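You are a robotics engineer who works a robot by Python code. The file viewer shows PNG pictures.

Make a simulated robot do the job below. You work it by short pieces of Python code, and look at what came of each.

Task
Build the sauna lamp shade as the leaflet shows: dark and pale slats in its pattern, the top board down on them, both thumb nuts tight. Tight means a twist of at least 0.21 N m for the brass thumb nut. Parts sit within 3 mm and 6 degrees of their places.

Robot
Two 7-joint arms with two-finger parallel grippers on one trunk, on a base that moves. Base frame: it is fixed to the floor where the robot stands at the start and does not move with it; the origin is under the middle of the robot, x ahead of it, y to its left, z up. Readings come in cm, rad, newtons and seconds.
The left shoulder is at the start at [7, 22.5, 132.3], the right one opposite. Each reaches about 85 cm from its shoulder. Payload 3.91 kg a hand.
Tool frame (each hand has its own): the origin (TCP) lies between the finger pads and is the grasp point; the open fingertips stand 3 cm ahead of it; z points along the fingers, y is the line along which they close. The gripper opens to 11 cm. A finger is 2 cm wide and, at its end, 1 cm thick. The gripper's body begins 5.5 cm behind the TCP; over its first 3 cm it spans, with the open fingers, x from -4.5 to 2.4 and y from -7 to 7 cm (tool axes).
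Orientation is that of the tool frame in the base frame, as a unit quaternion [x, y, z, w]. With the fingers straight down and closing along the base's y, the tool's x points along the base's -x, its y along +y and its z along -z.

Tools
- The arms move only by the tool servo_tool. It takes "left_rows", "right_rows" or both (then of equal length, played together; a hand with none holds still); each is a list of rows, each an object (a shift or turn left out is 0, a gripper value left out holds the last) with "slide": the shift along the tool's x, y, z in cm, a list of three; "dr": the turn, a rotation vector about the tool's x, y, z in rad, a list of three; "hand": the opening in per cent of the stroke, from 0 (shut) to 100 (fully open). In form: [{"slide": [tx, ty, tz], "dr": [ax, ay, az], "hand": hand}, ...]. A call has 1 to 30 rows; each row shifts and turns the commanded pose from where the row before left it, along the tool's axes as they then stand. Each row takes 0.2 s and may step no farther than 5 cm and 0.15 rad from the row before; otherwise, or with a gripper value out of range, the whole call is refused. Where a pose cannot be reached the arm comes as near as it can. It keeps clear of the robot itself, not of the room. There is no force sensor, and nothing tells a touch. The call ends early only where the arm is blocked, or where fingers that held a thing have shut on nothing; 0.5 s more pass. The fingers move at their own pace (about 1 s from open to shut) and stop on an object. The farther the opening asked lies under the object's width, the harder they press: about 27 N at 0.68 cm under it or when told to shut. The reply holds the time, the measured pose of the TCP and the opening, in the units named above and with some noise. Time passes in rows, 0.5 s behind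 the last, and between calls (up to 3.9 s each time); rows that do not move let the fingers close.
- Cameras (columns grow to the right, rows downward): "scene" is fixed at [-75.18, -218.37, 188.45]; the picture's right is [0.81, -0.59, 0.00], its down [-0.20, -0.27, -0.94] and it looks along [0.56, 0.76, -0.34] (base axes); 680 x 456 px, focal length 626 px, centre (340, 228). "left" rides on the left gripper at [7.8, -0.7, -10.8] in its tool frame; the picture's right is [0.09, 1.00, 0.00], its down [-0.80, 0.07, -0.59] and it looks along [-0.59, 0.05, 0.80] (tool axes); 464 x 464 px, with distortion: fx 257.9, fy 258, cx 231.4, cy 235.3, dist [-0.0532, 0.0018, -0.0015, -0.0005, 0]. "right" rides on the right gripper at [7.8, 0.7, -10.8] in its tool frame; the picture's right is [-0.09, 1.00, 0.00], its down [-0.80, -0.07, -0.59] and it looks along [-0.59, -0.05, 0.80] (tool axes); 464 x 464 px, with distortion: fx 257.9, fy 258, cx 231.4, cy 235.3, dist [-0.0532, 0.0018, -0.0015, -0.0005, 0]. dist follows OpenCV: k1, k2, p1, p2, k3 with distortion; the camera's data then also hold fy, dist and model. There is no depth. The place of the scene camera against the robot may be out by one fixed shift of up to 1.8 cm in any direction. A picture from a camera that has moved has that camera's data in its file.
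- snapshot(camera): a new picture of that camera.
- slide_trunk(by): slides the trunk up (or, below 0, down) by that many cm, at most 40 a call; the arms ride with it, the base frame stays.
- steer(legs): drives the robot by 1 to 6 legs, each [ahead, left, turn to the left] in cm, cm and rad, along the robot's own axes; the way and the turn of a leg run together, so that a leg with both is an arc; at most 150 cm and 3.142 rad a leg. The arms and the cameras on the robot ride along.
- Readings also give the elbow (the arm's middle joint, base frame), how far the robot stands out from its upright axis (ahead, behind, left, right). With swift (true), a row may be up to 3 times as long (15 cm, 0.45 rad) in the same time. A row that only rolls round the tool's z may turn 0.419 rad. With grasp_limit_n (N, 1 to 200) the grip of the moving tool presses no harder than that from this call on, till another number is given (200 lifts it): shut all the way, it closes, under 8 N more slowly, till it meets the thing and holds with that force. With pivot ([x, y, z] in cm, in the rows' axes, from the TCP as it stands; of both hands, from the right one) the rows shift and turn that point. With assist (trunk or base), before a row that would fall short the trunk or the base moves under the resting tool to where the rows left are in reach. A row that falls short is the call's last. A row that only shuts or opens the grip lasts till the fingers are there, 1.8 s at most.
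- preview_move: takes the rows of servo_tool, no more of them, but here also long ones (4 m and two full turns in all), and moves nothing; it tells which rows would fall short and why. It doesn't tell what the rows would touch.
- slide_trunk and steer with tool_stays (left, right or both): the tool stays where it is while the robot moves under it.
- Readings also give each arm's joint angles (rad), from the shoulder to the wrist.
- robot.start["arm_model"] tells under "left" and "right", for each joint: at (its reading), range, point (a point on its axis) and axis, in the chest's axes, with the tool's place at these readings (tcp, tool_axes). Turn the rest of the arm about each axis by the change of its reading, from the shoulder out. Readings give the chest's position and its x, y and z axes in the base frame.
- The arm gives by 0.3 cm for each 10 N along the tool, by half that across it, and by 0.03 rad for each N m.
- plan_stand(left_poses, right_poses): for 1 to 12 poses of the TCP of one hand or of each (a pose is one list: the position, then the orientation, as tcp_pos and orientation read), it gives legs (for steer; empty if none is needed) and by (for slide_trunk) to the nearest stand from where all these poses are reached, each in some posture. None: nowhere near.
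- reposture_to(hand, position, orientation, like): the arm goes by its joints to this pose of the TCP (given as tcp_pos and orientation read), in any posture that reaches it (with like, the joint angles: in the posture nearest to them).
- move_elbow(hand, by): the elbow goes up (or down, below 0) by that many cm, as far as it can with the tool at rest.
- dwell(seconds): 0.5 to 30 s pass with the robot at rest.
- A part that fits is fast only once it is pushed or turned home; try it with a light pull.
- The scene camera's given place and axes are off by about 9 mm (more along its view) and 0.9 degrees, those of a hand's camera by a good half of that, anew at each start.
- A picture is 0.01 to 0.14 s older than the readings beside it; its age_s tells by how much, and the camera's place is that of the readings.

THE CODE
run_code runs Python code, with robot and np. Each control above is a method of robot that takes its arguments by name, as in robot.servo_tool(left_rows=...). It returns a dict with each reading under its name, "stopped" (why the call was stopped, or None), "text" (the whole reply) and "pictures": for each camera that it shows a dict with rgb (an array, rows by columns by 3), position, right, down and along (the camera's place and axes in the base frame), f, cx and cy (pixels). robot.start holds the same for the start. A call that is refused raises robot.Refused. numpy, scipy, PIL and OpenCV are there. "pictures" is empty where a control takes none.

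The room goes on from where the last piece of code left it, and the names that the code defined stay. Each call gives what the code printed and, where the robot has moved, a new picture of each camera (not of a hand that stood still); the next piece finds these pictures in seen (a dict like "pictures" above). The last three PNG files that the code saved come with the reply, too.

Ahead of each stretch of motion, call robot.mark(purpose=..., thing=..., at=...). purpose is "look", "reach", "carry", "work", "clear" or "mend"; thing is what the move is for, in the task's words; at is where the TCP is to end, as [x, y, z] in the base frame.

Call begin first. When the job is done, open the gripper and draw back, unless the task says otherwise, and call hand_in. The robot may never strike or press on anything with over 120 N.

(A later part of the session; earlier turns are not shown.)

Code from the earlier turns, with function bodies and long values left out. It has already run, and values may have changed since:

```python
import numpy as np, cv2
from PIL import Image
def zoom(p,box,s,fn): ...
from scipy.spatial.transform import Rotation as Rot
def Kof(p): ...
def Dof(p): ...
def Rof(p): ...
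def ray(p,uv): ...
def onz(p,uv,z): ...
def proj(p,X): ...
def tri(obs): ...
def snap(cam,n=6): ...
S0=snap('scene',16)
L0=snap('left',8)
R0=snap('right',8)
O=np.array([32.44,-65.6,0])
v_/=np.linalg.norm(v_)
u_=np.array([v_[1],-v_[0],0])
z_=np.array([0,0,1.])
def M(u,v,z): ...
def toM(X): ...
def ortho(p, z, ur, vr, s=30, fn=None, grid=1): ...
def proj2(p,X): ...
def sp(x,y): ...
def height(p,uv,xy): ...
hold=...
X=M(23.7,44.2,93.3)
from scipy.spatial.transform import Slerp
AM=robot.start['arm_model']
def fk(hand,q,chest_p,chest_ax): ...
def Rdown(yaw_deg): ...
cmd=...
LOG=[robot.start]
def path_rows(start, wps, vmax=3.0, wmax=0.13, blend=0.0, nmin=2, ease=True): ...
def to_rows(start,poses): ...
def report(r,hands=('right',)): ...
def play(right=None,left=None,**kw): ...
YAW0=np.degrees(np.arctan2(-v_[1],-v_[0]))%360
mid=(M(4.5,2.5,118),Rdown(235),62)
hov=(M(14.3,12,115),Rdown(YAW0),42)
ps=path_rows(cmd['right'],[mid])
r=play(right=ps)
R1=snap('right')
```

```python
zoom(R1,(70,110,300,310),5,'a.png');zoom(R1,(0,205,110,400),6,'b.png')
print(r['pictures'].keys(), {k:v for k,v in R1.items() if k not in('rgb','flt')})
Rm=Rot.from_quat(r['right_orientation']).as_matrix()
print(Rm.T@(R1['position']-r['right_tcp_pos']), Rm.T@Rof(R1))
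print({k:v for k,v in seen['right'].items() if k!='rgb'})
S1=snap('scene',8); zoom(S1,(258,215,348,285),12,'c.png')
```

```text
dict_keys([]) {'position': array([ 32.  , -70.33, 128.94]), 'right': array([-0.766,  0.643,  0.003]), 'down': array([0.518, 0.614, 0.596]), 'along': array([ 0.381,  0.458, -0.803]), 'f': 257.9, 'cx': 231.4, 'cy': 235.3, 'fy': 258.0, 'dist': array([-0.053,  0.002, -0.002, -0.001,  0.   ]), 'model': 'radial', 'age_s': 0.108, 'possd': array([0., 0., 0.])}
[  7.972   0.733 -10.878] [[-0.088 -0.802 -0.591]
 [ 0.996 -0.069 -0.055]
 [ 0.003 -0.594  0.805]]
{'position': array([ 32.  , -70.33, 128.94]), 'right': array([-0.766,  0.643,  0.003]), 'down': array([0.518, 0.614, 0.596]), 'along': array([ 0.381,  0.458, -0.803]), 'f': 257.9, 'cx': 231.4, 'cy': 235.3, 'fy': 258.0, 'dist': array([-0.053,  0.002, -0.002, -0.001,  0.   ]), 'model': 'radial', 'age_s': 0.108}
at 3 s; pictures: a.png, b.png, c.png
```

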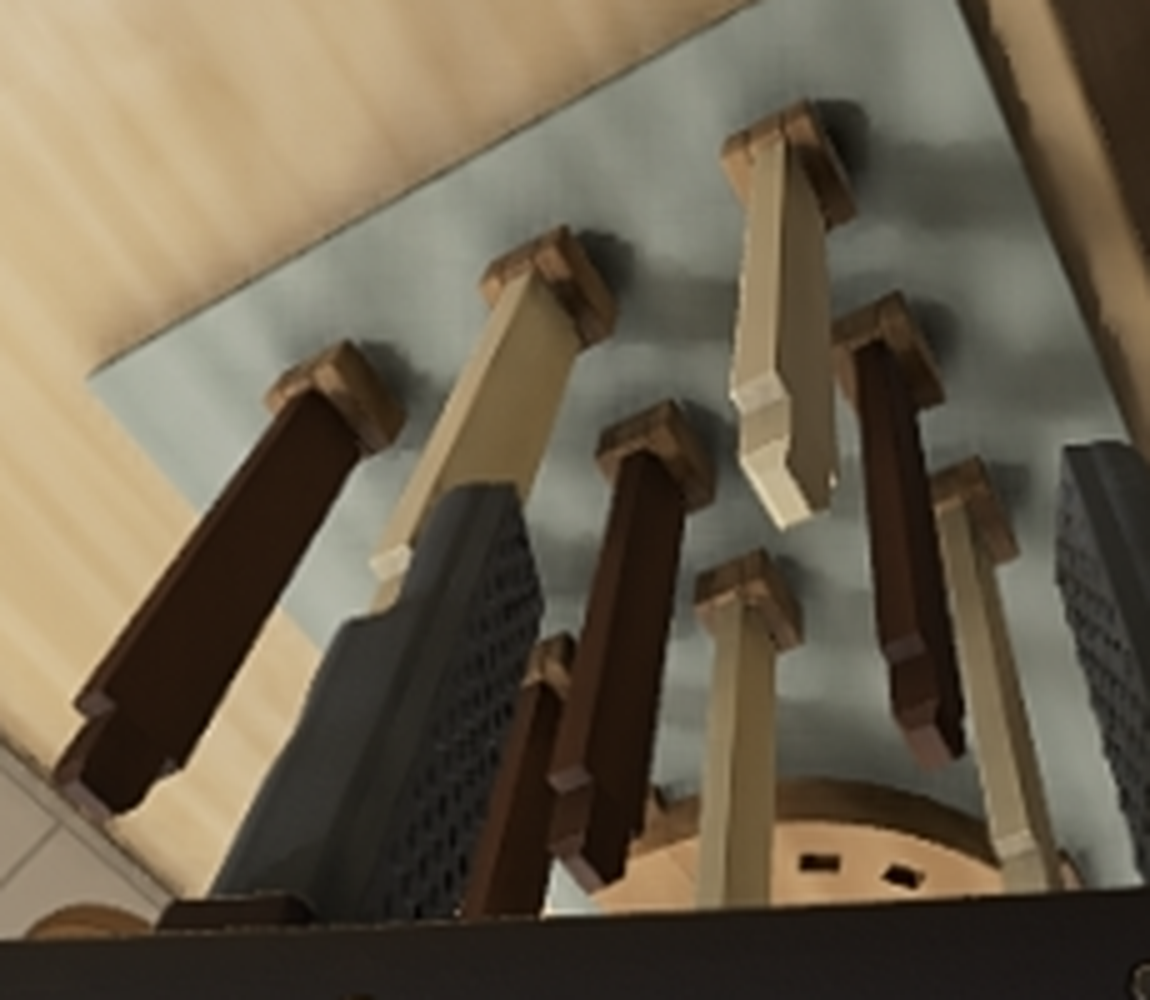

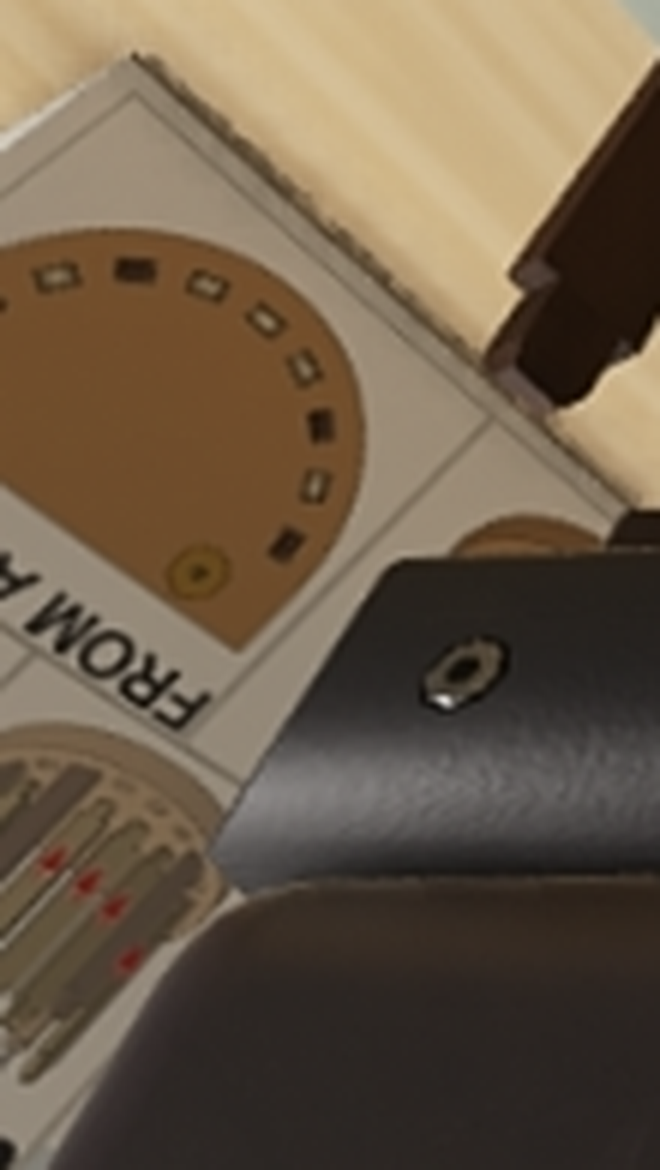

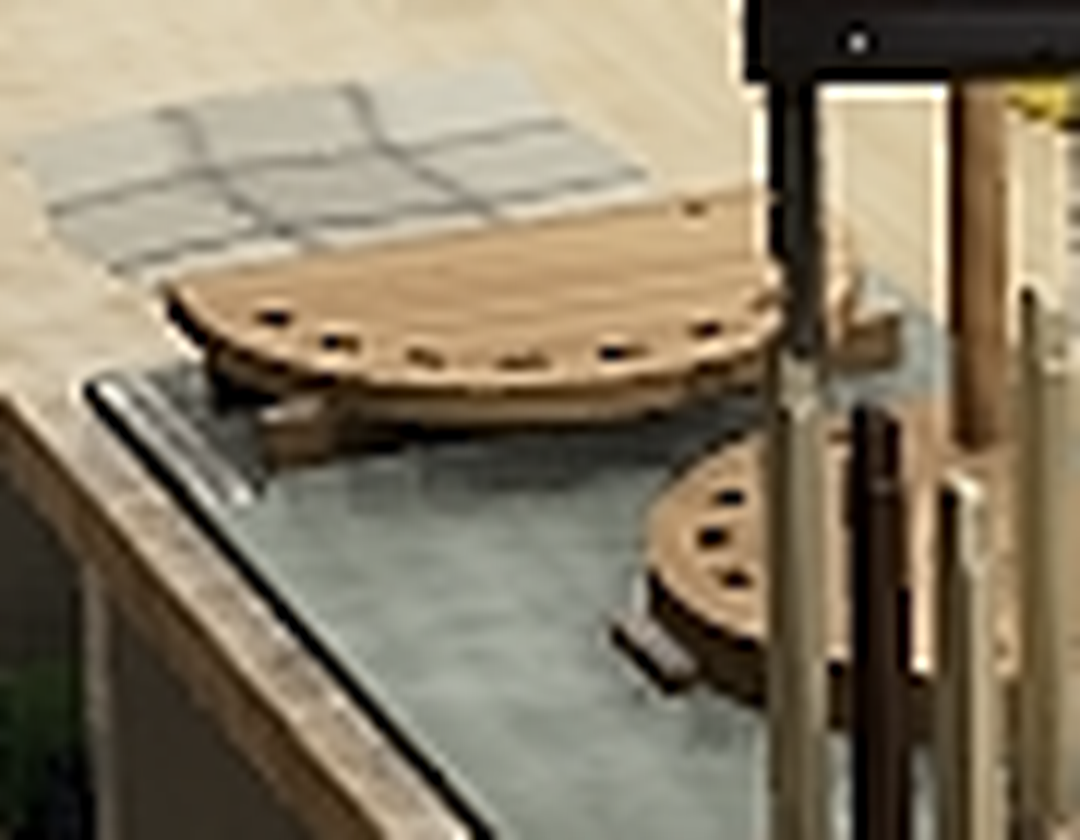

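```python
from scipy.optimize import least_squares
CB=np.array([21.6,36.5]); RS=10.3
def slot(i):  # 1 = leftmost
    th=np.radians(80-20*(i-1)); return np.array([CB[0]-RS*np.cos(th),CB[1]+RS*np.sin(th)]),YAW0-np.degrees(th)
def prev(hand,wps,dz=0,sh=np.zeros(3)):
    w=[(a-z_*dz-sh,b,cmd[hand][2]) for a,b in wps]
    return robot.preview_move(**{hand+'_rows':to_rows(cmd[hand],w)})['text']
for dz in (0,6,10,12):
    for i in (1,3,5,9):
        s,y=slot(i)
        print(dz,i,prev('right',[(M(14.3,12,115),Rdown(YAW0)),(M(14.3,12,108),Rdown(YAW0)),(M(10,22,114),Rdown(YAW0)),(M(*s,114),Rdown(y)),(M(*s,108),Rdown(y)),(M(*s,116),Rdown(y)),(M(22.6,5.4,115),Rdown(YAW0)),(M(22.6,5.4,108),Rdown(YAW0))],dz))
```

```text
0 1 right hand would fall short: row 4, 5, 6, 7, 8 (row 4: joint 1, 2, 5 at its end (1 is at the shoulder); short by 4.6 cm and 0.227 rad; another posture of the arm reaches the last pose; with assist the robot looks for a place from which the rows are in reach)
0 3 right hand would fall short: row 8 (row 8: joint 1 at its end (1 is at the shoulder); short by 4.5 cm and 0.0 rad; another posture of the arm reaches the last pose; with assist the robot looks for a place from which the rows are in reach)
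0 5 right hand would fall short: row 8 (row 8: joint 1 at its end (1 is at the shoulder); short by 4.1 cm and 0.0 rad; another posture of the arm reaches the last pose; with assist the robot looks for a place from which the rows are in reach)
0 9 right hand would fall short: row 8 (row 8: joint 1 at its end (1 is at the shoulder); short by 4.4 cm and 0.0 rad; another posture of the arm reaches the last pose; with assist the robot looks for a place from which the rows are in reach)
6 1 right hand would fall short: row 4, 5, 6, 7, 8 (row 4: joint 1, 2 at its end (1 is at the shoulder); short by 5.3 cm and 0.279 rad; another posture of the arm reaches the last pose; with assist the robot looks for a place from which the rows are in reach)
6 3 right hand would fall short: row 7, 8 (row 7: joint 1 at its end (1 is at the shoulder); short by 1.9 cm and 0.035 rad; another posture of the arm reaches the last pose; with assist the robot looks for a place from which the rows are in reach)
6 5 right hand would fall short: row 7, 8 (row 7: joint 1 at its end (1 is at the shoulder); short by 1.2 cm and 0.0 rad; another posture of the arm reaches the last pose; with assist the robot looks for a place from which the rows are in reach)
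6 9 right hand would fall short: row 7, 8 (row 7: joint 1 at its end (1 is at the shoulder); short by 1.7 cm and 0.122 rad; another posture of the arm reaches the last pose; with assist the robot looks for a place from which the rows are in reach)
10 1 right hand would fall short: row 4, 5, 6, 7, 8 (row 4: joint 1, 2 at its end (1 is at the shoulder); short by 6.9 cm and 0.349 rad; another posture of the arm reaches the last pose; with assist the robot looks for a place from which the rows are in reach)
10 3 right hand would fall short: row 5, 7, 8 (row 5: joint 1, 2 at its end (1 is at the shoulder); short by 3.6 cm and 0.0 rad; another posture of the arm reaches the last pose; with assist the robot looks for a place from which the rows are in reach)
10 5 right hand would fall short: row 7, 8 (row 7: joint 1 at its end (1 is at the shoulder); short by 3.8 cm and 0.0 rad; another posture of the arm reaches the last pose; with assist the robot looks for a place from which the rows are in reach)
10 9 right hand would fall short: row 5, 7, 8 (row 5: joint 1, 2 at its end (1 is at the shoulder); short by 0.7 cm and 0.0 rad; another posture of the arm reaches the last pose; with assist the robot looks for a place from which the rows are in reach)
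12 1 right hand would fall short: row 4, 5, 6, 7, 8 (row 4: joint 1, 2 at its end (1 is at the shoulder); short by 7.7 cm and 0.401 rad; the last pose is in reach with the trunk moved by -5.0 cm; with assist the robot looks for a place from which the rows are in reach)
12 3 right hand would fall short: row 5, 6, 7, 8 (row 5: joint 1, 2 at its end (1 is at the shoulder); short by 5.1 cm and 0.0 rad; the last pose is in reach with the trunk moved by -5.0 cm; with assist the robot looks for a place from which the rows are in reach)
12 5 right hand would fall short: row 7, 8 (row 7: joint 1 at its end (1 is at the shoulder); short by 5.2 cm and 0.0 rad; the last pose is in reach with the trunk moved by -5.0 cm; with assist the robot looks for a place from which the rows are in reach)
12 9 right hand would fall short: row 5, 7, 8 (row 5: joint 1, 2 at its end (1 is at the shoulder); short by 2.7 cm and 0.0 rad; the last pose is in reach with the trunk moved by -5.0 cm; with assist the robot looks for a place from which the rows are in reach)
at 3 s; pictures: scene
```

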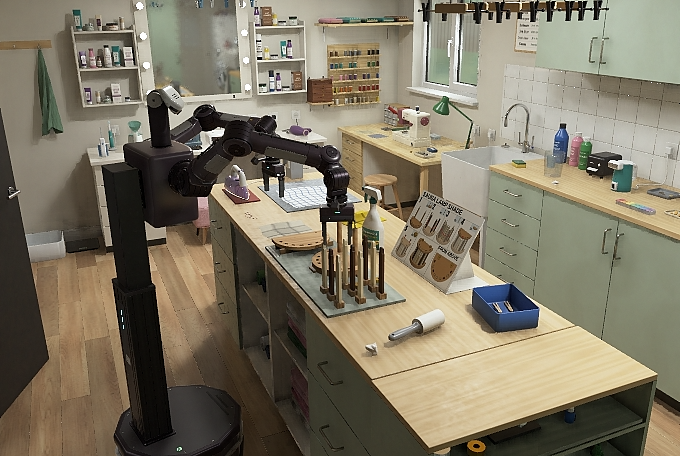

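```python
CH=np.array(r['chest position']); CA=np.array(r['chest axes'])
def fk_all(hand,q,ch=None,ca=None):
    ch=CH if ch is None else ch; ca=CA if ca is None else ca
    m=AM[hand]; R=np.eye(3); t=np.zeros(3); pts=[]; axs=[]; C=np.array(ca).T
    for i in range(7):
        a=np.array(m['axis'][i]);a=a/np.linalg.norm(a);pt=np.array(m['point'][i])
        pts.append(ch+C@(R@pt+t)); axs.append(C@R@a)
        Ri=cv2.Rodrigues(a*(q[i]-m['at'][i]))[0]
        t=t+R@(pt-Ri@pt); R=R@Ri
    return ch+C@(R@np.array(m['tcp'])+t), C@R@np.array(m['tool_axes']).T, np.array(pts), np.array(axs)
def ik(hand,p,R,q0,ch=None,ca=None,center=0.0,it=60):
    rg=np.array(AM[hand]['range']); q=np.array(q0,float); midq=rg.mean(1); hw=(rg[:,1]-rg[:,0])/2
    for k in range(it):
        P_,R_,pts,axs=fk_all(hand,q,ch,ca)
        e=np.r_[(p-P_)/30,Rot.from_matrix(R@R_.T).as_rotvec()]
        J=np.vstack([np.cross(axs,P_-pts).T/30,axs.T])
        Jp=J.T@np.linalg.inv(J@J.T+1e-4*np.eye(6))
        dq=Jp@e
        if center and k<it-8:
            g=np.exp(-(rg[:,1]-q)/0.2)-np.exp(-(q-rg[:,0])/0.2)
            dq-=center*(np.eye(7)-Jp@J)@g
        elif np.linalg.norm(e)<1e-4: break
        dq*=min(1,0.4/max(np.abs(dq).max(),1e-9)); q=np.clip(q+dq,rg[:,0],rg[:,1])
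    return q,np.linalg.norm(e),np.minimum(q-rg[:,0],rg[:,1]-q).min(),pts[3]
rng=np.random.default_rng(0)
def sols(hand,p,R,ch=None,ca=None,n=25):
    rg=np.array(AM[hand]['range']); out=[]
    for i in range(n):
        q,e,mg,el=ik(hand,p,R,rng.uniform(rg[:,0],rg[:,1]),ch,ca,center=0.15,it=90)
        if e<1e-3 and not any(np.abs(q-o[0]).max()<0.5 for o in out): out.append((q,mg,el))
    return sorted(out,key=lambda o:-o[1])
for nm,p,R in [('hover',M(14.3,12,118),Rdown(YAW0)),('d20',M(22.6,5.4,108),Rdown(YAW0)),('p00',M(6,5.4,108),Rdown(YAW0)),('s1',M(*slot(1)[0],110),Rdown(slot(1)[1])),('s9',M(*slot(9)[0],110),Rdown(slot(9)[1]))]:
    for o in sols('right',p,R): print(nm,o[0],round(o[1],2),o[2])
```

```text
hover [2.312 0.319 2.239 1.229 0.878 0.949 1.708] 0.33 [ 28.696 -33.336 150.349]
hover [-0.633  2.393  0.023  1.172 -1.074  0.878  0.345] 0.17 [ 21.851 -42.822 148.93 ]
d20 [ 1.141  0.706  0.34   0.44  -0.384 -1.696 -1.744] 0.31 [ 28.336 -42.421 124.741]
p00 [2.135 0.383 2.075 1.41  0.915 0.621 1.487] 0.49 [ 30.686 -35.279 146.068]
p00 [-0.407  2.117 -0.227  1.401 -0.958  0.601  0.293] 0.45 [ 15.019 -48.31  145.561]
s1 [ 1.965  0.388 -2.284  1.089 -1.238  0.575  2.278] 0.23 [ 33.877 -32.397 142.026]
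s1 [ 1.998 -0.305  2.349  1.121  1.156  0.636 -2.321] 0.1 [ 34.223 -14.794 143.089]
s9 [2.005 0.053 2.251 1.137 1.094 0.679 0.754] 0.31 [ 34.839 -25.592 143.772]
s9 [ 1.994  0.76  -2.316  1.038 -1.34   0.484 -0.961] 0.13 [ 28.52  -42.033 140.481]
s9 [-0.973  2.498  0.408  1.164 -1.014  0.721 -0.733] 0.07 [ 28.484 -39.801 144.611]
at 3 s; pictures: none, as the robot has not moved
```

```python
import time
def chest_for(u,v,hd,z):
    Rz=Rot.from_euler('z',hd).as_matrix(); p=M(u,v,0)+Rz@np.array([0.7,-0.45,0])+z_*z
    return p,(Rz@CA.T).T
def Rh(zdir,xdir): return np.array([xdir,np.cross(zdir,xdir),zdir]).T
RP=[(M(14.3,12,116),Rdown(YAW0)),(M(22.6,5.4,115),Rdown(YAW0)),(M(6,5.4,115),Rdown(YAW0)),(M(27.3,17.8,94),Rdown(YAW0)),(M(*slot(9)[0],115),Rdown(YAW0)),(M(*slot(5)[0],115),Rdown(YAW0)),(M(*slot(1)[0],115),Rdown(YAW0)),(M(23.7,44.2,117),Rdown(YAW0))]
seeds={'A':[2.1,0.3,2.2,1.2,0.9,0.8,1.],'B':[1.9,0.7,-2.3,1.1,-1.2,0.5,0],'C':[-0.5,2.2,-0.1,1.2,-1,0.7,0.3]}
def evalR(br,ch,ca):
    q=seeds[br]; out=[]
    for p,R in RP:
        q2,e,mg,el=ik('right',p,R,q,ch,ca,center=0.15,it=30)
        out.append(mg if e<2e-3 else -e)
        if e<2e-3:q=q2
    return np.array(out)
t0=time.time(); res=[]
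for br in 'AB':
  for u in (-45,-40):
    for v in (57,48,40,32):
      for hd in (0,-0.21,-0.42):
        for z in (132.3,141):
            m=evalR(br,*chest_for(u,v,hd,z)); res.append((m.min(),br,u,v,hd,z,m))
res.sort(key=lambda a:-a[0])
for br in 'AB':
    for a in [x for x in res if x[1]==br][:14]: print(a)
print(time.time()-t0)
```

```text
(np.float64(-0.011867549007445664), 'A', -40, 57, 0, 132.3, array([ 0.423,  0.212,  0.492,  0.156,  0.298,  0.017, -0.012,  0.118]))
(np.float64(-0.19531349155647426), 'A', -40, 48, 0, 132.3, array([ 0.35 ,  0.299,  0.398,  0.26 ,  0.135, -0.195, -0.172,  0.035]))
(np.float64(-0.23354201403293912), 'A', -40, 48, 0, 141, array([ 0.309,  0.305,  0.457,  0.119,  0.097, -0.234, -0.229, -0.021]))
(np.float64(-0.3385504991486955), 'A', -45, 48, 0, 132.3, array([ 0.297,  0.113,  0.446, -0.339,  0.221, -0.049,  0.049, -0.093]))
(np.float64(-0.44894955841287254), 'A', -40, 40, 0, 132.3, array([ 0.198,  0.294,  0.196,  0.265,  0.023, -0.449, -0.295, -0.022]))
(np.float64(-0.45542911963385385), 'A', -40, 57, 0, 141, array([ 0.365,  0.203,  0.483, -0.455,  0.304,  0.026, -0.025,  0.08 ]))
(np.float64(-0.49544527381843145), 'A', -40, 48, -0.21, 132.3, array([ 0.22 ,  0.129,  0.223, -0.152,  0.034, -0.495, -0.387, -0.24 ]))
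(np.float64(-0.4999298011515493), 'A', -40, 57, -0.21, 132.3, array([ 0.262, -0.226,  0.443, -0.5  ,  0.195, -0.174, -0.189,  0.04 ]))
(np.float64(-0.5231407970842018), 'A', -40, 40, 0, 141, array([ 0.21 ,  0.308,  0.249,  0.233,  0.002, -0.523, -0.386, -0.068]))
(np.float64(-0.5964920422879108), 'A', -45, 40, 0, 132.3, array([ 0.244,  0.206,  0.245, -0.17 ,  0.147, -0.276, -0.194, -0.596]))
(np.float64(-0.6848972171096203), 'A', -40, 32, 0, 132.3, array([ 0.048,  0.256,  0.066,  0.242, -0.074, -0.685, -0.444, -0.666]))
(np.float64(-0.6850909060820628), 'A', -45, 57, 0, 132.3, array([ 0.33 , -0.231,  0.543, -0.685,  0.241,  0.073,  0.108,  0.09 ]))
(np.float64(-0.7009275393925718), 'A', -40, 48, -0.21, 141, array([ 0.207,  0.211,  0.233, -0.701,  0.005, -0.578, -0.51 , -0.074]))
(np.float64(-0.7117635345046458), 'A', -45, 40, 0, 141, array([ 0.242,  0.255,  0.27 , -0.712,  0.116, -0.334,  0.   , -0.311]))
(np.float64(-0.051555132283054014), 'B', -40, 32, 0, 141, array([ 0.186,  0.198,  0.039,  0.298,  0.249,  0.34 ,  0.127, -0.052]))
(np.float64(-0.10537301324146121), 'B', -40, 48, -0.21, 132.3, array([ 0.101,  0.036, -0.014, -0.105,  0.203,  0.307,  0.256,  0.035]))
(np.float64(-0.12997369713329776), 'B', -40, 40, 0, 141, array([ 0.114,  0.157, -0.13 ,  0.366,  0.221,  0.313,  0.316,  0.272]))
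(np.float64(-0.1879610929934544), 'B', -40, 57, 0, 141, array([-0.005,  0.116, -0.188, -0.031,  0.142,  0.178,  0.28 ,  0.249]))
(np.float64(-0.19783837033906784), 'B', -40, 48, 0, 141, array([ 0.044,  0.126, -0.198,  0.299,  0.178,  0.261,  0.312,  0.279]))
(np.float64(-0.20456677574381052), 'B', -40, 32, 0, 132.3, array([ 0.114,  0.097, -0.043,  0.367,  0.23 ,  0.337,  0.099, -0.205]))
(np.float64(-0.27128909627495335), 'B', -40, 40, -0.21, 132.3, array([ 0.166,  0.117,  0.052, -0.02 ,  0.262,  0.346,  0.008, -0.271]))
(np.float64(-0.3646275421880575), 'B', -45, 48, 0, 132.3, array([-0.004, -0.338, -0.365, -0.203,  0.128,  0.218,  0.212, -0.016]))
(np.float64(-0.3754064116069431), 'B', -45, 40, 0, 132.3, array([ 0.058,  0.033, -0.142, -0.084,  0.175,  0.275,  0.059, -0.375]))
(np.float64(-0.39096774693351505), 'B', -40, 40, 0, 132.3, array([ 0.014,  0.038, -0.391,  0.374,  0.186,  0.295,  0.271,  0.158]))
(np.float64(-0.5456160813746523), 'B', -40, 32, -0.21, 132.3, array([ 0.224,  0.173,  0.155, -0.173,  0.278,  0.322, -0.344, -0.546]))
(np.float64(-0.561317234311599), 'B', -45, 40, 0, 141, array([ 0.156,  0.165,  0.014, -0.561,  0.252,  0.306,  0.189, -0.212]))
(np.float64(-0.5842512816929221), 'B', -40, 40, -0.21, 141, array([ 0.23 ,  0.217,  0.147, -0.584,  0.297,  0.352,  0.013, -0.195]))
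(np.float64(-0.5988412438202341), 'B', -45, 48, 0, 141, array([ 0.109,  0.099, -0.073, -0.599,  0.193,  0.263,  0.276,  0.18 ]))
5.205061435699463
at 3 s; pictures: none, as the robot has not moved
```

```python
from scipy.optimize import minimize
def ikm(hand,p,R,q0,ch=None,ca=None,use7=False):
    rg=np.array(AM[hand]['range']); n=7 if use7 else 6
    def ce(x):
        P_,R_,pts,axs=fk_all(hand,x[:7],ch,ca); return np.r_[(P_-p)/30,Rot.from_matrix(R_@R.T).as_rotvec()]
    def cj(x):
        P_,R_,pts,axs=fk_all(hand,x[:7],ch,ca); return np.hstack([np.vstack([np.cross(axs,P_-pts).T/30,axs.T]),np.zeros((6,1))])
    q=np.array(q0,float)
    for k in range(15):
        x=np.r_[q,0];J=cj(x)[:,:7];e=ce(x)
        if np.linalg.norm(e)<1e-3:break
        dq=-J.T@np.linalg.solve(J@J.T+1e-2*np.eye(6),e); q+=dq*min(1,0.5/np.abs(dq).max())
    A=np.vstack([np.hstack([np.eye(7)[:n],-np.ones((n,1))]),np.hstack([-np.eye(7)[:n],-np.ones((n,1))])]); b=np.r_[-rg[:n,0],rg[:n,1]]
    s=minimize(lambda x:-x[7],np.r_[q,(A[:,:7]@q+b).min()],jac=lambda x:-np.eye(8)[7],method='SLSQP',constraints=[{'type':'eq','fun':ce,'jac':cj},{'type':'ineq','fun':lambda x:A@x+b,'jac':lambda x:A}],options={'maxiter':40,'ftol':1e-4})
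    ok=np.linalg.norm(ce(s.x))<3e-3
    return s.x[:7],(s.x[7] if ok else -9)
def evalP(hand,poses,seed,ch,ca,full=False):
    q=seed; out=[];qs=[]
    for p,R in poses:
        q2,mg=ikm(hand,p,R,q,ch,ca); out.append(mg);qs.append(q2)
        if mg>-9:q=q2
    return (np.array(out),np.array(qs)) if full else np.array(out)
def Rz(a): return Rot.from_euler('z',a,degrees=True).as_matrix()
RG=Rh(u_,v_)
LP=[(M(-3,62,93),RG),(M(2,62,93),RG),(M(2,62,112),RG),(M(8,56,116),Rz(-45)@RG),(M(18.3,50,116),Rz(-90)@RG),(M(18.3,50,108.5),Rz(-90)@RG)]
t0=time.time(); res=[]
for u in (-45.7,-40):
    for v in (57,48,40,32):
      for hd in (0,-0.21,-0.42):
        for z in (132.3,141):
            c=chest_for(u,v,hd,z)
            a=evalP('right',RP,seeds['A'],*c);b=evalP('right',RP,seeds['B'],*c);l=evalP('left',LP,[0,0.3,-0.5,1.2,0,0,0],*c)
            print(u,v,hd,z,'A %.2f B %.2f'%(a.min(),b.min()),b.round(2),'L',l.round(2))
print(time.time()-t0)
```

```text
-45.7 57 0 132.3 A -9.00 B -9.00 [-0.01 -0.4  -0.98 -9.   -0.72 -1.24 -0.72 -0.41] L [ 0.57  0.54  0.52  0.66  0.3  -9.  ]
-45.7 57 0 141 A -9.00 B -9.00 [ 0.14 -0.35 -0.88 -9.   -0.57 -1.15 -0.57 -1.9 ] L [ 0.46  0.4   0.58  0.81 -9.   -9.  ]
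-45.7 57 -0.21 132.3 A -9.00 B -9.00 [ 0.06 -9.    0.05 -9.    0.09  0.25  0.11 -0.33] L [0.58 0.57 0.39 0.47 0.77 0.66]
-45.7 57 -0.21 141 A -9.00 B -9.00 [ 0.2  -9.    0.18 -9.    0.22  0.32  0.23 -0.25] L [ 0.49  0.47  0.59  0.64  0.64 -9.  ]
-45.7 57 -0.42 132.3 A -9.00 B -9.00 [-0.3  -9.    0.11 -9.   -0.37  0.28 -0.34 -9.  ] L [0.56 0.57 0.26 0.31 1.14 1.06]
-45.7 57 -0.42 141 A -9.00 B -9.00 [-0.11 -9.    0.23 -9.   -0.31  0.33 -0.38 -9.  ] L [0.48 0.5  0.48 0.54 1.04 0.79]
-45.7 48 0 132.3 A -0.36 B -0.33 [ 0.04 -0.33 -0.13 -0.24  0.16  0.24  0.21 -0.09] L [ 7.500e-01  7.200e-01  4.000e-01  5.900e-01  5.100e-01 -1.291e+09]
-45.7 48 0 141 A -9.00 B -9.00 [ 0.17 -0.01  0.03 -9.    0.26  0.31  0.28  0.17] L [ 0.65  0.61  0.6   0.76 -9.   -9.  ]
-45.7 48 -0.21 132.3 A -9.00 B -9.00 [ 0.13 -0.53  0.09 -9.    0.15  0.3  -0.16 -0.43] L [0.72 0.73 0.26 0.42 0.94 0.83]
-45.7 48 -0.21 141 A -9.00 B -9.00 [ 0.24 -0.42  0.2  -9.    0.25  0.35 -0.11 -0.42] L [0.65 0.64 0.48 0.63 0.79 0.37]
-45.7 48 -0.42 132.3 A -9.00 B -9.00 [ 0.09 -9.    0.18 -9.   -0.3   0.28 -9.   -9.  ] L [0.57 0.68 0.14 0.28 1.04 0.98]
-45.7 48 -0.42 141 A -9.00 B -9.00 [ 0.22 -9.    0.27 -9.   -0.26  0.31 -9.   -9.  ] L [0.62 0.64 0.38 0.5  0.94 0.82]
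-45.7 40 0 132.3 A -0.43 B -0.30 [ 0.1   0.05 -0.04 -0.16  0.19  0.29  0.01 -0.3 ] L [ 0.77  0.86  0.35  0.62  0.6  -9.  ]
-45.7 40 0 141 A -9.00 B -9.00 [ 0.21  0.19  0.09 -9.    0.28  0.34  0.18 -0.22] L [ 0.78  0.75  0.56  0.79 -9.   -9.  ]
-45.7 40 -0.21 132.3 A -9.00 B -9.00 [ 0.19 -0.36  0.15 -9.    0.14  0.32 -0.39 -9.  ] L [0.69 0.77 0.22 0.46 0.8  0.71]
-45.7 40 -0.21 141 A -9.00 B -9.00 [ 0.27 -0.21  0.24 -9.    0.25  0.36 -0.45 -9.  ] L [0.76 0.76 0.45 0.65 0.69 0.29]
-45.7 40 -0.42 132.3 A -9.00 B -9.00 [ 0.17 -9.    0.23 -9.   -0.31  0.05 -9.   -9.  ] L [ 0.5   0.61  0.11  0.38 -0.4  -0.81]
-45.7 40 -0.42 141 A -9.00 B -9.00 [ 0.26 -9.    0.31 -9.   -0.32  0.07 -9.   -9.  ] L [0.61 0.72 0.36 0.54 0.81 0.67]
-45.7 32 0 132.3 A -9.00 B -9.00 [ 0.17  0.11  0.07 -0.23  0.21  0.32 -0.34 -9.  ] L [ 0.79  0.89  0.37  0.69  0.42 -9.  ]
-45.7 32 0 141 A -9.00 B -9.00 [ 0.25  0.23  0.18 -9.    0.29  0.36 -0.35 -9.  ] L [ 0.88  0.86  0.58  0.86 -9.   -9.  ]
-45.7 32 -0.21 132.3 A -9.00 B -9.00 [ 0.23 -0.22  0.21 -9.   -0.04  0.19 -9.   -9.  ] L [0.65 0.78 0.25 0.54 0.61 0.53]
-45.7 32 -0.21 141 A -9.00 B -9.00 [ 0.3  -0.05  0.29 -9.    0.09  0.22 -9.   -9.  ] L [ 0.75  0.86  0.48  0.73  0.51 -9.  ]
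-45.7 32 -0.42 132.3 A -9.00 B -9.00 [ 0.21 -0.53  0.29 -9.   -0.43 -0.17 -9.   -9.  ] L [0.42 0.54 0.12 0.48 0.69 0.61]
-45.7 32 -0.42 141 A -9.00 B -9.00 [ 0.28 -9.    0.34 -9.   -0.52 -0.19 -9.   -9.  ] L [0.57 0.68 0.35 0.63 0.6  0.47]
-40 57 0 132.3 A 0.02 B -0.23 [-0.09 -0.2   0.36 -0.23  0.23  0.26  0.   -0.06] L [0.6  0.57 0.39 0.45 0.57 0.48]
-40 57 0 141 A -0.38 B -0.61 [ 0.06  0.13  0.5  -0.61  0.26  0.31 -0.03 -0.05] L [0.5  0.46 0.59 0.63 0.46 0.23]
-40 57 -0.21 132.3 A -0.40 B -0.47 [ 0.08 -0.47 -0.03 -0.3   0.18  0.27  0.28  0.18] L [0.58 0.58 0.27 0.3  0.93 0.86]
-40 57 -0.21 141 A -9.00 B -9.00 [ 0.2  -0.27  0.12 -9.    0.27  0.32  0.33  0.27] L [0.49 0.49 0.49 0.48 0.84 0.71]
-40 57 -0.42 132.3 A -9.00 B -9.00 [ 0.13 -9.    0.12 -9.    0.17  0.33  0.13 -0.19] L [ 0.53  0.56  0.16 -9.    0.99  1.12]
-40 57 -0.42 141 A -9.00 B -9.00 [ 0.24 -9.    0.23 -9.    0.26  0.37  0.15 -0.13] L [0.46 0.48 0.4  0.4  1.13 1.06]
-40 48 0 132.3 A -0.10 B -0.28 [-0.02  0.04  0.35 -0.16  0.16  0.15 -0.22 -0.28] L [0.71 0.75 0.25 0.4  0.76 0.67]
-40 48 0 141 A -0.10 B -0.47 [ 0.11  0.18  0.48 -0.47  0.15  0.13 -0.22 -0.25] L [0.68 0.65 0.48 0.6  0.65 0.47]
-40 48 -0.21 132.3 A -0.21 B -0.07 [ 0.14  0.05  0.02 -0.07  0.23  0.34  0.28  0.08] L [0.61 0.71 0.13 0.26 1.1  1.03]
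-40 48 -0.21 141 A -9.00 B -9.00 [ 0.23  0.2   0.15 -9.    0.3   0.37  0.31  0.22] L [0.65 0.65 0.38 0.46 1.   0.89]
-40 48 -0.42 132.3 A -9.00 B -9.00 [ 0.2  -0.4   0.17 -9.    0.22  0.38 -0.08 -0.3 ] L [0.46 0.56 0.03 0.12 0.96 1.09]
-40 48 -0.42 141 A -9.00 B -9.00 [ 0.28 -0.3   0.26 -9.    0.29  0.4  -0.1  -0.33] L [0.55 0.61 0.3  0.35 1.06 0.98]
-40 40 0 132.3 A -0.20 B -0.20 [ 0.06  0.08 -0.2   0.38  0.22  0.32  0.28  0.19] L [0.68 0.76 0.2  0.42 0.84 0.76]
-40 40 0 141 A -0.22 B -0.05 [ 0.17  0.2  -0.05  0.43  0.3   0.36  0.33  0.28] L [0.8  0.78 0.43 0.61 0.74 0.47]
-40 40 -0.21 132.3 A -0.50 B -0.18 [ 0.2   0.13  0.1  -0.01  0.27  0.38  0.02 -0.18] L [0.56 0.67 0.08 0.27 0.95 0.89]
-40 40 -0.21 141 A -2027114.27 B -5797570050.37 [ 2.800e-01  2.400e-01  2.000e-01 -5.798e+09  3.300e-01  4.000e-01  2.000e-02 -1.400e-01] L [0.65 0.75 0.34 0.48 0.86 0.75]
-40 40 -0.42 132.3 A -9.00 B -9.00 [ 0.26 -0.19  0.23 -9.    0.21  0.26 -0.28 -9.  ] L [ 0.38  0.48 -0.    0.22 -0.14 -0.44]
-40 40 -0.42 141 A -9.00 B -9.00 [ 0.32 -0.04  0.3  -9.    0.24  0.27 -0.39 -9.  ] L [0.5  0.6  0.28 0.39 0.91 0.84]
-40 32 0 132.3 A -0.39 B -0.13 [ 0.15  0.13 -0.01  0.37  0.27  0.37  0.1  -0.13] L [0.69 0.77 0.22 0.5  0.66 0.58]
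-40 32 0 141 A -0.30 B -0.03 [ 0.24  0.24  0.11  0.36  0.33  0.39  0.13 -0.03] L [0.81 0.89 0.45 0.68 0.57 0.13]
-40 32 -0.21 132.3 A -9.00 B -9.00 [ 0.26  0.18  0.2  -0.12  0.28  0.33 -0.26 -9.  ] L [0.51 0.63 0.12 0.37 0.77 0.7 ]
-40 32 -0.21 141 A -9.00 B -9.00 [ 0.32  0.27  0.27 -9.    0.33  0.34 -0.34 -9.  ] L [0.63 0.74 0.37 0.57 0.68 0.57]
-40 32 -0.42 132.3 A -9.00 B -9.00 [ 0.3  -0.03  0.3  -9.    0.01 -0.   -9.   -9.  ] L [0.29 0.4  0.01 0.33 0.8  0.75]
-40 32 -0.42 141 A -9.00 B -9.00 [ 0.35  0.16  0.35 -9.    0.02  0.02 -9.   -9.  ] L [0.46 0.56 0.18 0.51 0.74 0.62]
17.139482021331787
at 3 s; pictures: none, as the robot has not moved
```

```python
for u in (-39,-37):
  for v in (43,39):
    for hd in (0,-0.1,-0.2):
        c=chest_for(u,v,hd,141)
        b=evalP('right',RP,seeds['B'],*c);l=evalP('left',LP,[0,0.3,-0.5,1.2,0,0,0],*c)
        q,m=ikm('left',cmd['left'][0],cmd['left'][1],r['left_joint angles'],*c)
        print(u,v,hd,'B',b.round(2),'L',l.round(2),'stay',round(m,2))
c=chest_for(-38,40,-0.12,141)
b,qs=evalP('right',RP,seeds['B'],*c,full=True);print(b,'\n',qs)
l,ql=evalP('left',LP,[0,0.3,-0.5,1.2,0,0,0],*c,full=True);print(l,'\n',ql)
qh,m=ikm('right',M(12,8,120),Rdown(YAW0),qs[0],*c);print(qh,m)
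q0=np.array(r['right_joint angles'])
for s in np.linspace(0,1,11):
    p,R,pts,_=fk_all('right',q0+(qh-q0)*s,*c); print(round(s,1),toM(p),R[:,2],toM(pts[3]))
```

```text
-39 43 0 B [ 0.13  0.19  0.47 -0.41  0.1   0.03 -0.33 -0.37] L [0.76 0.74 0.42 0.57 0.77 0.61] stay 0.35
-39 43 -0.1 B [0.21 0.22 0.05 0.22 0.31 0.37 0.34 0.28] L [0.72 0.74 0.38 0.5  0.89 0.77] stay 0.31
-39 43 -0.2 B [ 0.25  0.24  0.16 -0.24  0.32  0.39  0.21  0.12] L [0.65 0.73 0.33 0.45 0.93 0.83] stay 0.26
-39 39 0 B [ 0.17  0.2  -0.07  0.46  0.3   0.37  0.34  0.29] L [0.79 0.8  0.41 0.58 0.76 0.58] stay 0.32
-39 39 -0.1 B [0.23 0.24 0.1  0.23 0.32 0.39 0.26 0.19] L [0.71 0.79 0.37 0.52 0.81 0.69] stay 0.27
-39 39 -0.2 B [ 0.28  0.25  0.19 -0.26  0.33  0.41  0.04 -0.06] L [0.63 0.74 0.33 0.47 0.85 0.76] stay 0.22
-37 43 0 B [ 0.11  0.17  0.45 -0.34  0.14  0.05 -0.29 -0.3 ] L [0.75 0.75 0.38 0.51 0.85 0.7 ] stay 0.35
-37 43 -0.1 B [ 0.19  0.22 -0.    0.45  0.31  0.38  0.36  0.31] L [0.68 0.74 0.34 0.45 0.93 0.83] stay 0.3
-37 43 -0.2 B [0.25 0.24 0.13 0.15 0.33 0.4  0.27 0.22] L [0.61 0.71 0.3  0.39 0.97 0.88] stay 0.25
-37 39 0 B [ 0.15  0.19  0.39 -0.34  0.07 -0.04 -0.42 -0.44] L [0.75 0.81 0.37 0.53 0.81 0.69] stay 0.31
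-37 39 -0.1 B [0.22 0.23 0.06 0.45 0.33 0.4  0.31 0.28] L [0.67 0.77 0.33 0.47 0.86 0.76] stay 0.27
-37 39 -0.2 B [0.27 0.26 0.17 0.14 0.34 0.42 0.12 0.07] L [0.6  0.7  0.3  0.42 0.89 0.8 ] stay 0.2
[0.232 0.237 0.096 0.333 0.326 0.393 0.282 0.235] 
 [[ 2.144  0.903 -2.334  1.702 -1.235  0.301  0.811]
 [ 1.97   0.759 -2.329  1.189 -1.229  0.439  0.491]
 [ 2.357  1.284 -2.47   1.956 -1.371  0.137  0.685]
 [ 1.303  0.182 -2.232  0.368 -0.999  0.517  0.528]
 [ 1.979  0.454 -2.24   1.431 -1.14   0.426  1.042]
 [ 2.032  0.318 -2.172  1.701 -1.073  0.376  1.44 ]
 [ 1.852 -0.12  -2.174  0.965 -1.184  0.584  1.209]
 [ 1.84  -0.166 -2.264  0.751 -1.231  0.712  1.042]]
[0.677 0.778 0.342 0.478 0.862 0.762] 
 [[-0.475  0.429 -0.656  1.526  0.789  0.503 -1.101]
 [-0.374  0.38  -0.611  1.476  0.689  0.457 -1.135]
 [-0.146  0.934 -1.08   2.171  1.124 -0.097 -1.182]
 [ 1.181  1.199 -2.088  2.036  0.683  0.182 -0.495]
 [ 1.18   0.66  -1.704  1.17   0.148  1.145 -0.345]
 [ 1.058  0.49  -1.804  0.869  0.483  1.245 -0.178]]
[ 2.346  1.016 -2.431  1.769 -1.332  0.338  0.719] 0.13447393813121092
0.0 [  4.88  -20.2   127.046] [ 0.002  0.001 -1.   ] [-20.749  -4.481 159.12 ]
0.1 [  0.01  -21.924 123.706] [ 0.062  0.084 -0.995] [-25.281  -7.308 156.582]
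0.2 [ -2.631 -20.457 118.733] [ 0.114  0.194 -0.974] [-28.206  -9.477 152.759]
0.3 [ -2.823 -16.377 113.764] [ 0.148  0.313 -0.938] [-29.215 -10.933 148.429]
0.4 [ -1.127 -10.578 110.072] [ 0.151  0.42  -0.895] [-28.327 -11.672 144.414]
0.5 [  1.528  -4.13  108.262] [ 0.12   0.493 -0.862] [-25.867 -11.736 141.454]
0.6 [  4.297   1.905 108.287] [ 0.065  0.517 -0.854] [-22.414 -11.204 140.095]
0.7 [  6.719   6.616 109.735] [ 0.007  0.478 -0.878] [-18.698 -10.178 140.612]
0.8 [  8.743   9.362 112.2  ] [-0.031  0.374 -0.927] [-15.486  -8.774 142.981]
0.9 [ 10.506   9.823 115.558] [-0.033  0.209 -0.977] [-13.474  -7.1   146.887]
1.0 [ 12.   8. 120.] [-0.  0. -1.] [-13.188  -5.25  151.784]
at 3 s; pictures: none, as the robot has not moved
```

```python
for u in (-45,-40):
  for v in (57,48,40):
    for hd in (0.2,0.45,0.7):
        c=chest_for(u,v,hd,135)
        b=evalP('right',RP,seeds['C'],*c);l=evalP('left',LP,[0,0.3,-0.5,1.2,0,0,0],*c)
        print(u,v,hd,'C',np.maximum(b,-9).round(2),'L',np.maximum(l,-9).round(2))
```

```text
-45 57 0.2 C [ 0.41  0.3   0.41 -0.46  0.35  0.36  0.17  0.11] L [ 0.51  0.43  0.52  0.72 -9.   -9.  ]
-45 57 0.45 C [0.38 0.6  0.28 0.38 0.41 0.37 0.36 0.33] L [ 0.39  0.26  0.39  0.41 -9.   -9.  ]
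-45 57 0.7 C [0.25 0.63 0.34 0.17 0.33 0.21 0.38 0.37] L [ 0.27  0.1   0.23  0.11 -9.   -9.  ]
-45 48 0.2 C [ 0.38  0.35  0.38 -0.3   0.29  0.29 -0.   -0.05] L [ 0.7   0.64  0.56  0.79 -9.   -9.  ]
-45 48 0.45 C [ 0.35  0.48  0.23  0.44 -0.24 -0.2   0.12  0.09] L [ 0.6   0.47  0.64  0.6  -9.   -9.  ]
-45 48 0.7 C [ 0.19  0.47 -0.    0.82  0.34  0.3   0.39  0.37] L [ 0.43  0.27  0.43  0.27 -9.   -9.  ]
-45 40 0.2 C [ 0.36  0.33  0.38 -0.26  0.22  0.18 -0.22 -0.32] L [ 0.84  0.79  0.52  0.81 -9.   -9.  ]
-45 40 0.45 C [ 0.36  0.44  0.24  0.43 -0.05  0.05  0.19  0.14] L [ 0.75  0.62  0.69  0.74 -9.   -9.  ]
-45 40 0.7 C [ 0.2   0.4  -0.01  0.67  0.37  0.36  0.36  0.33] L [ 0.55  0.38  0.59  0.37 -9.   -9.  ]
-40 57 0.2 C [ 0.39  0.44  0.34  0.43 -0.06 -0.06  0.18  0.14] L [ 0.57  0.51  0.55  0.66  0.13 -9.  ]
-40 57 0.45 C [0.29 0.52 0.16 0.46 0.37 0.32 0.38 0.35] L [ 0.5   0.39  0.48  0.53 -9.   -9.  ]
-40 57 0.7 C [0.11 0.5  0.27 0.81 0.22 0.11 0.34 0.33] L [ 0.42  0.27  0.35  0.26 -9.   -9.  ]
-40 48 0.2 C [0.38 0.41 0.32 0.42 0.05 0.14 0.25 0.21] L [ 0.76  0.7   0.43  0.6   0.34 -9.  ]
-40 48 0.45 C [0.28 0.43 0.11 0.43 0.39 0.29 0.32 0.3 ] L [ 0.71  0.6   0.57  0.74 -9.   -9.  ]
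-40 48 0.7 C [ 0.07  0.33 -0.14  0.77  0.26  0.21  0.38  0.36] L [ 0.58  0.43  0.56  0.43 -9.   -9.  ]
-40 40 0.2 C [0.37 0.38 0.34 0.42 0.15 0.25 0.29 0.24] L [ 0.85  0.84  0.38  0.63  0.45 -9.  ]
-40 40 0.45 C [ 0.3   0.4   0.13  0.42 -0.17  0.02  0.2   0.15] L [ 0.85  0.75  0.54  0.84 -9.   -9.  ]
-40 40 0.7 C [ 0.09  0.28 -0.15  0.77  0.32  0.21  0.37  0.35] L [ 0.69  0.55  0.7   0.54 -9.   -9.  ]
at 3 s; pictures: none, as the robot has not moved
```

```python
def prevs(hand,wps,stand,full=False):
    u,v,hd,z=stand; cur=LOG[-1]['robot x, y, heading']; zc=LOG[-1]['chest position'][2]
    Rr=Rot.from_euler('z',cur[2]-hd).as_matrix()
    w=[(np.array([cur[0],cur[1],zc-z])+Rr@(a-M(u,v,0)),Rr@b,cmd[hand][2]) for a,b in wps]
    t=robot.preview_move(**{hand+'_rows':to_rows(cmd[hand],w)})['text']
    return t if full else t[:130]
def cyc(rk,i):
    s,y=slot(i); return [(M(*rk,115),Rdown(YAW0)),(M(*rk,108),Rdown(YAW0)),(M(*rk,114),Rdown(YAW0)),(M(*s,114),Rdown(y)),(M(*s,108),Rdown(y)),(M(*s,116),Rdown(y))]
for st in [(-45.7,57,0.45,132.3),(-42,54,0.35,132.3),(-40,52,0.25,132.3),(-39,50,0.2,132.3),(-38,50,0.25,132.3),(-40,52,0.25,138),(-38,50,0.2,138)]:
    print(st)
    print('  ',prevs('right',cyc((14.3,12),1)+cyc((6,5.4),3)+cyc((22.6,5.4),9),st))
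    print('  ',prevs('right',[(M(27.3,17.8,116),Rdown(YAW0)),(M(27.3,17.8,94),Rdown(YAW0)),(M(27.3,17.8,116),Rdown(YAW0)),(M(23.7,44.2,117),Rdown(YAW0)),(M(23.7,44.2,113),Rdown(YAW0))],st))
    print('  L',np.maximum(evalP('left',LP,[0,0.3,-0.5,1.2,0,0,0],*chest_for(*st)),-9).round(2))
```

```text
(-45.7, 57, 0.45, 132.3)
   every row is in reach
   right hand would fall short: row 2 (row 2: joint 1 at its end (1 is at the shoulder); short by 1.5 cm and 0.0 rad; another posture
  L [ 0.41  0.29  0.37  0.4  -9.   -9.  ]
(-42, 54, 0.35, 132.3)
   every row is in reach
   every row is in reach
  L [ 0.61  0.51  0.56  0.69 -9.   -9.  ]
(-40, 52, 0.25, 132.3)
   every row is in reach
   every row is in reach
  L [ 0.7   0.64  0.44  0.61  0.18 -9.  ]
(-39, 50, 0.2, 132.3)
   every row is in reach
   every row is in reach
  L [0.75 0.7  0.36 0.52 0.39 0.26]
(-38, 50, 0.25, 132.3)
   every row is in reach
   every row is in reach
  L [0.76 0.71 0.37 0.53 0.33 0.21]
(-40, 52, 0.25, 138)
   every row is in reach
   right hand would fall short: row 2 (row 2: joint 1 at its end (1 is at the shoulder); short by 4.4 cm and 0.0 rad; another posture
  L [ 0.63  0.56  0.57  0.72  0.02 -9.  ]
(-38, 50, 0.2, 138)
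   every row is in reach
   right hand would fall short: row 2 (row 2: joint 1 at its end (1 is at the shoulder); short by 3.8 cm and 0.0 rad; another posture
  L [0.7  0.65 0.47 0.6  0.36 0.14]
at 3 s; pictures: scene
```

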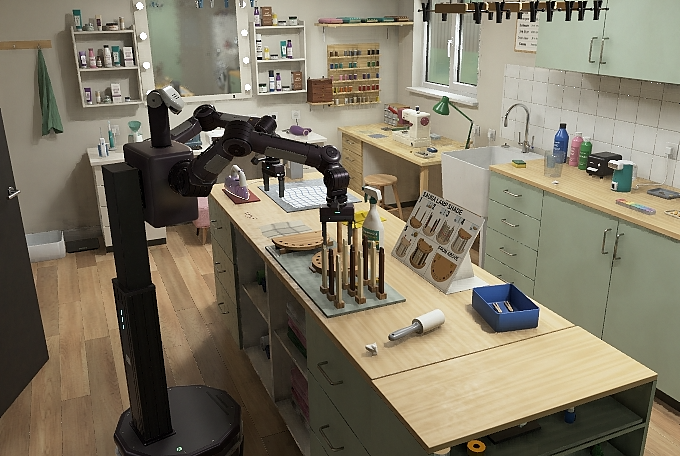

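```python
cur=LOG[-1]['robot x, y, heading']; tgt=M(-38.7,50,0); th=0.22-cur[2]
d=Rot.from_euler('z',-(cur[2]+th/2)).as_matrix()@(tgt-np.array([cur[0],cur[1],0])); print(d,th)
robot.mark(purpose='reach',thing='dark slat',at=M(22.5,5.5,108).tolist())
r=robot.steer(legs=[[float(d[0]),float(d[1]),float(th)]]); print(r['text']); LOG.append(r)
def resync(r,hands=('left','right')):
    for h in hands:
        cmd[h][0]=np.array(r[h+'_tcp_pos']); cmd[h][1]=Rot.from_quat(r[h+'_orientation']).as_matrix()
resync(r); report(r,('left','right'))
R2=snap('right');L2=snap('left')
for h,p in (('left',L2),('right',R2)):
    Rt=cmd[h][1]; print(h,Rt.T@(p['position']-cmd[h][0]),Rt.T@Rof(p))
zoom(R2,(60,60,400,320),4,'a.png')
```

```text
[ 4.385 -9.18   0.   ] 0.214
time: 5.2
left_tcp_pos: [55.39, 1.81, 117.58]
left_orientation: [-0.107, 0.994, 0.001, -0.001]
left_finger_gap: 11.0
left_joint angles: [2.03, 0.113, -1.845, 1.354, -1.463, 0.489, 2.773]
left_elbow: [33.46, 22.21, 145.22]
right_tcp_pos: [55.3, -63.39, 118.13]
right_orientation: [-0.554, 0.832, 0.003, -0.001]
right_finger_gap: 6.77
right_joint angles: [-0.201, 2.278, -0.384, 1.367, -1.084, 0.801, 0.545]
right_elbow: [27.16, -50.65, 150.6]
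trunk travel left (down, up): [-81.8, 12.2]
robot x, y, heading: [5.11, -8.69, 0.212]
stands out: [56.2, 26.5, 30.6, 72.8]
chest position: [5.99, -8.95, 132.38]
chest axes: [[0.9771, 0.2126, -0.0048], [-0.2126, 0.9771, 0.0036], [0.0054, -0.0025, 1.0]]
left t 5.2 stop None cmdM [  8.072  70.751 117.58 ] meas-cmd [0. 0. 0.] rot [0. 0. 0.] gap 11.0
   q [2.03, 0.113, -1.845, 1.354, -1.463, 0.489, 2.773] fk-cmd [-0.446  0.161  0.172] chest [5.99, -8.95, 132.38]
right t 5.2 stop None cmdM [ 21.865   7.026 118.13 ] meas-cmd [0. 0. 0.] rot [0. 0. 0.] gap 6.77
   q [-0.201, 2.278, -0.384, 1.367, -1.084, 0.801, 0.545] fk-cmd [-0.48   0.153  0.247] chest [5.99, -8.95, 132.38]
left [  7.569  -0.666 -10.668] [[ 0.089 -0.801 -0.593]
 [ 0.996  0.071  0.054]
 [-0.001 -0.595  0.804]]
right [  7.928   0.689 -10.679] [[-0.087 -0.801 -0.593]
 [ 0.996 -0.07  -0.052]
 [ 0.    -0.595  0.804]]
at 5 s; pictures: scene, right, left, a.png
```

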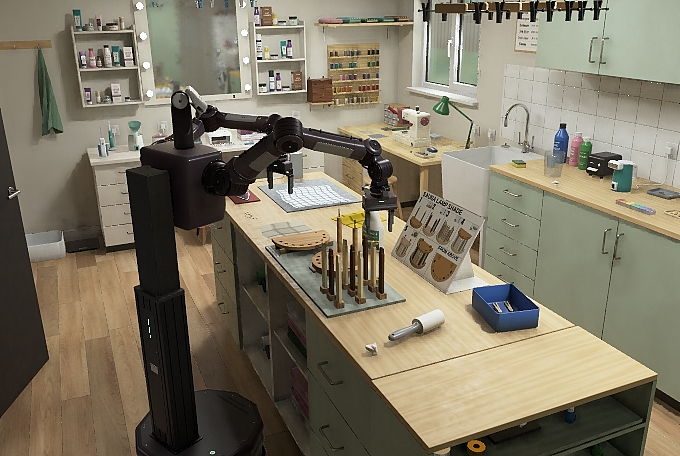

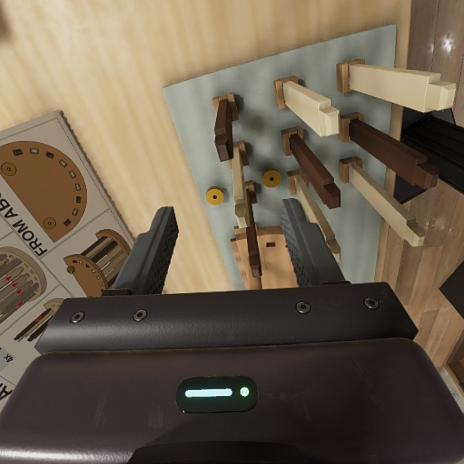

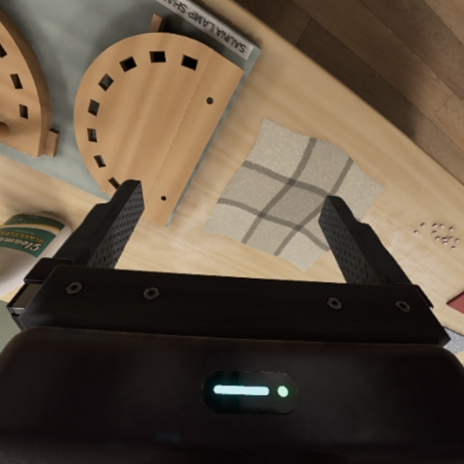

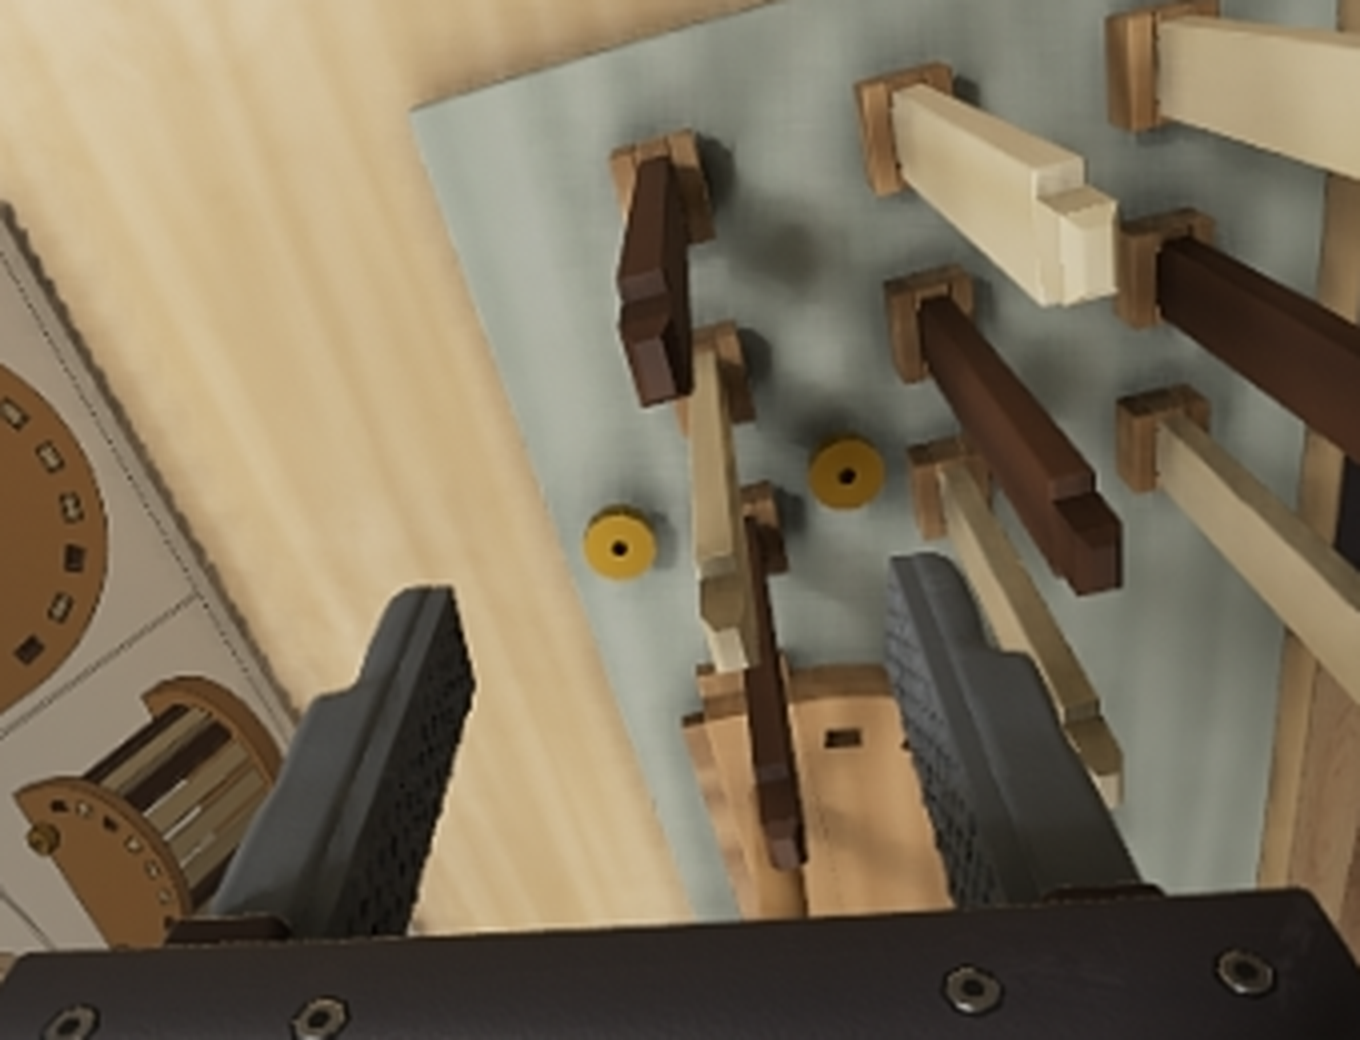

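```python
a1=lambda x,y:(R1,(70+x/5-.5,110+y/5-.5)); a2=lambda x,y:(R2,(60+x/4-.5,60+y/4-.5))
for nm,o in [('matfar',[a1(88,380),a2(412,112)]),('d20 sh near-u',[a1(102,688),a2(662,268)]),('d20 sh far-u',[a1(76,703),a2(618,279)]),('d20 top',[a1(90,803),a2(654,371)]),('d11 top',[a1(578,872),a2(1093,562)]),('h20 c',[a1(346,343),a2(693,133)]),('h20 c2',[a1(265,397),a2(611,158)]),('h20 c3',[a1(387,447),a2(715,238)]),('slot9',[a1(820,862),a2(843,738)]),('p10 sh',[a1(404,545),a2(1083,157)])]:
    X,e=tri(o); print(nm,toM(X),e)
zoom(R2,(270,45,464,260),6,'a.png');zoom(R2,(195,85,265,175),12,'b.png')
```

```text
matfar [29.266  0.672 91.407] [0.34, 0.34]
d20 sh near-u [ 21.527   3.671 108.256] [0.33, 0.33]
d20 sh far-u [ 22.393   3.687 108.207] [0.29, 0.29]
d20 top [ 21.987   4.912 110.329] [0.28, 0.28]
d11 top [ 14.397  11.271 110.123] [0.18, 0.18]
h20 c [20.745  3.599 91.97 ] [0.39, 0.39]
h20 c2 [23.341  3.462 93.365] [0.35, 0.35]
h20 c3 [20.814  6.467 93.911] [0.36, 0.36]
slot9 [20.522 33.867 87.559] [0.54, 0.54]
p10 sh [ 13.623   3.829 108.21 ] [0.3, 0.3]
at 5 s; pictures: a.png, b.png
```

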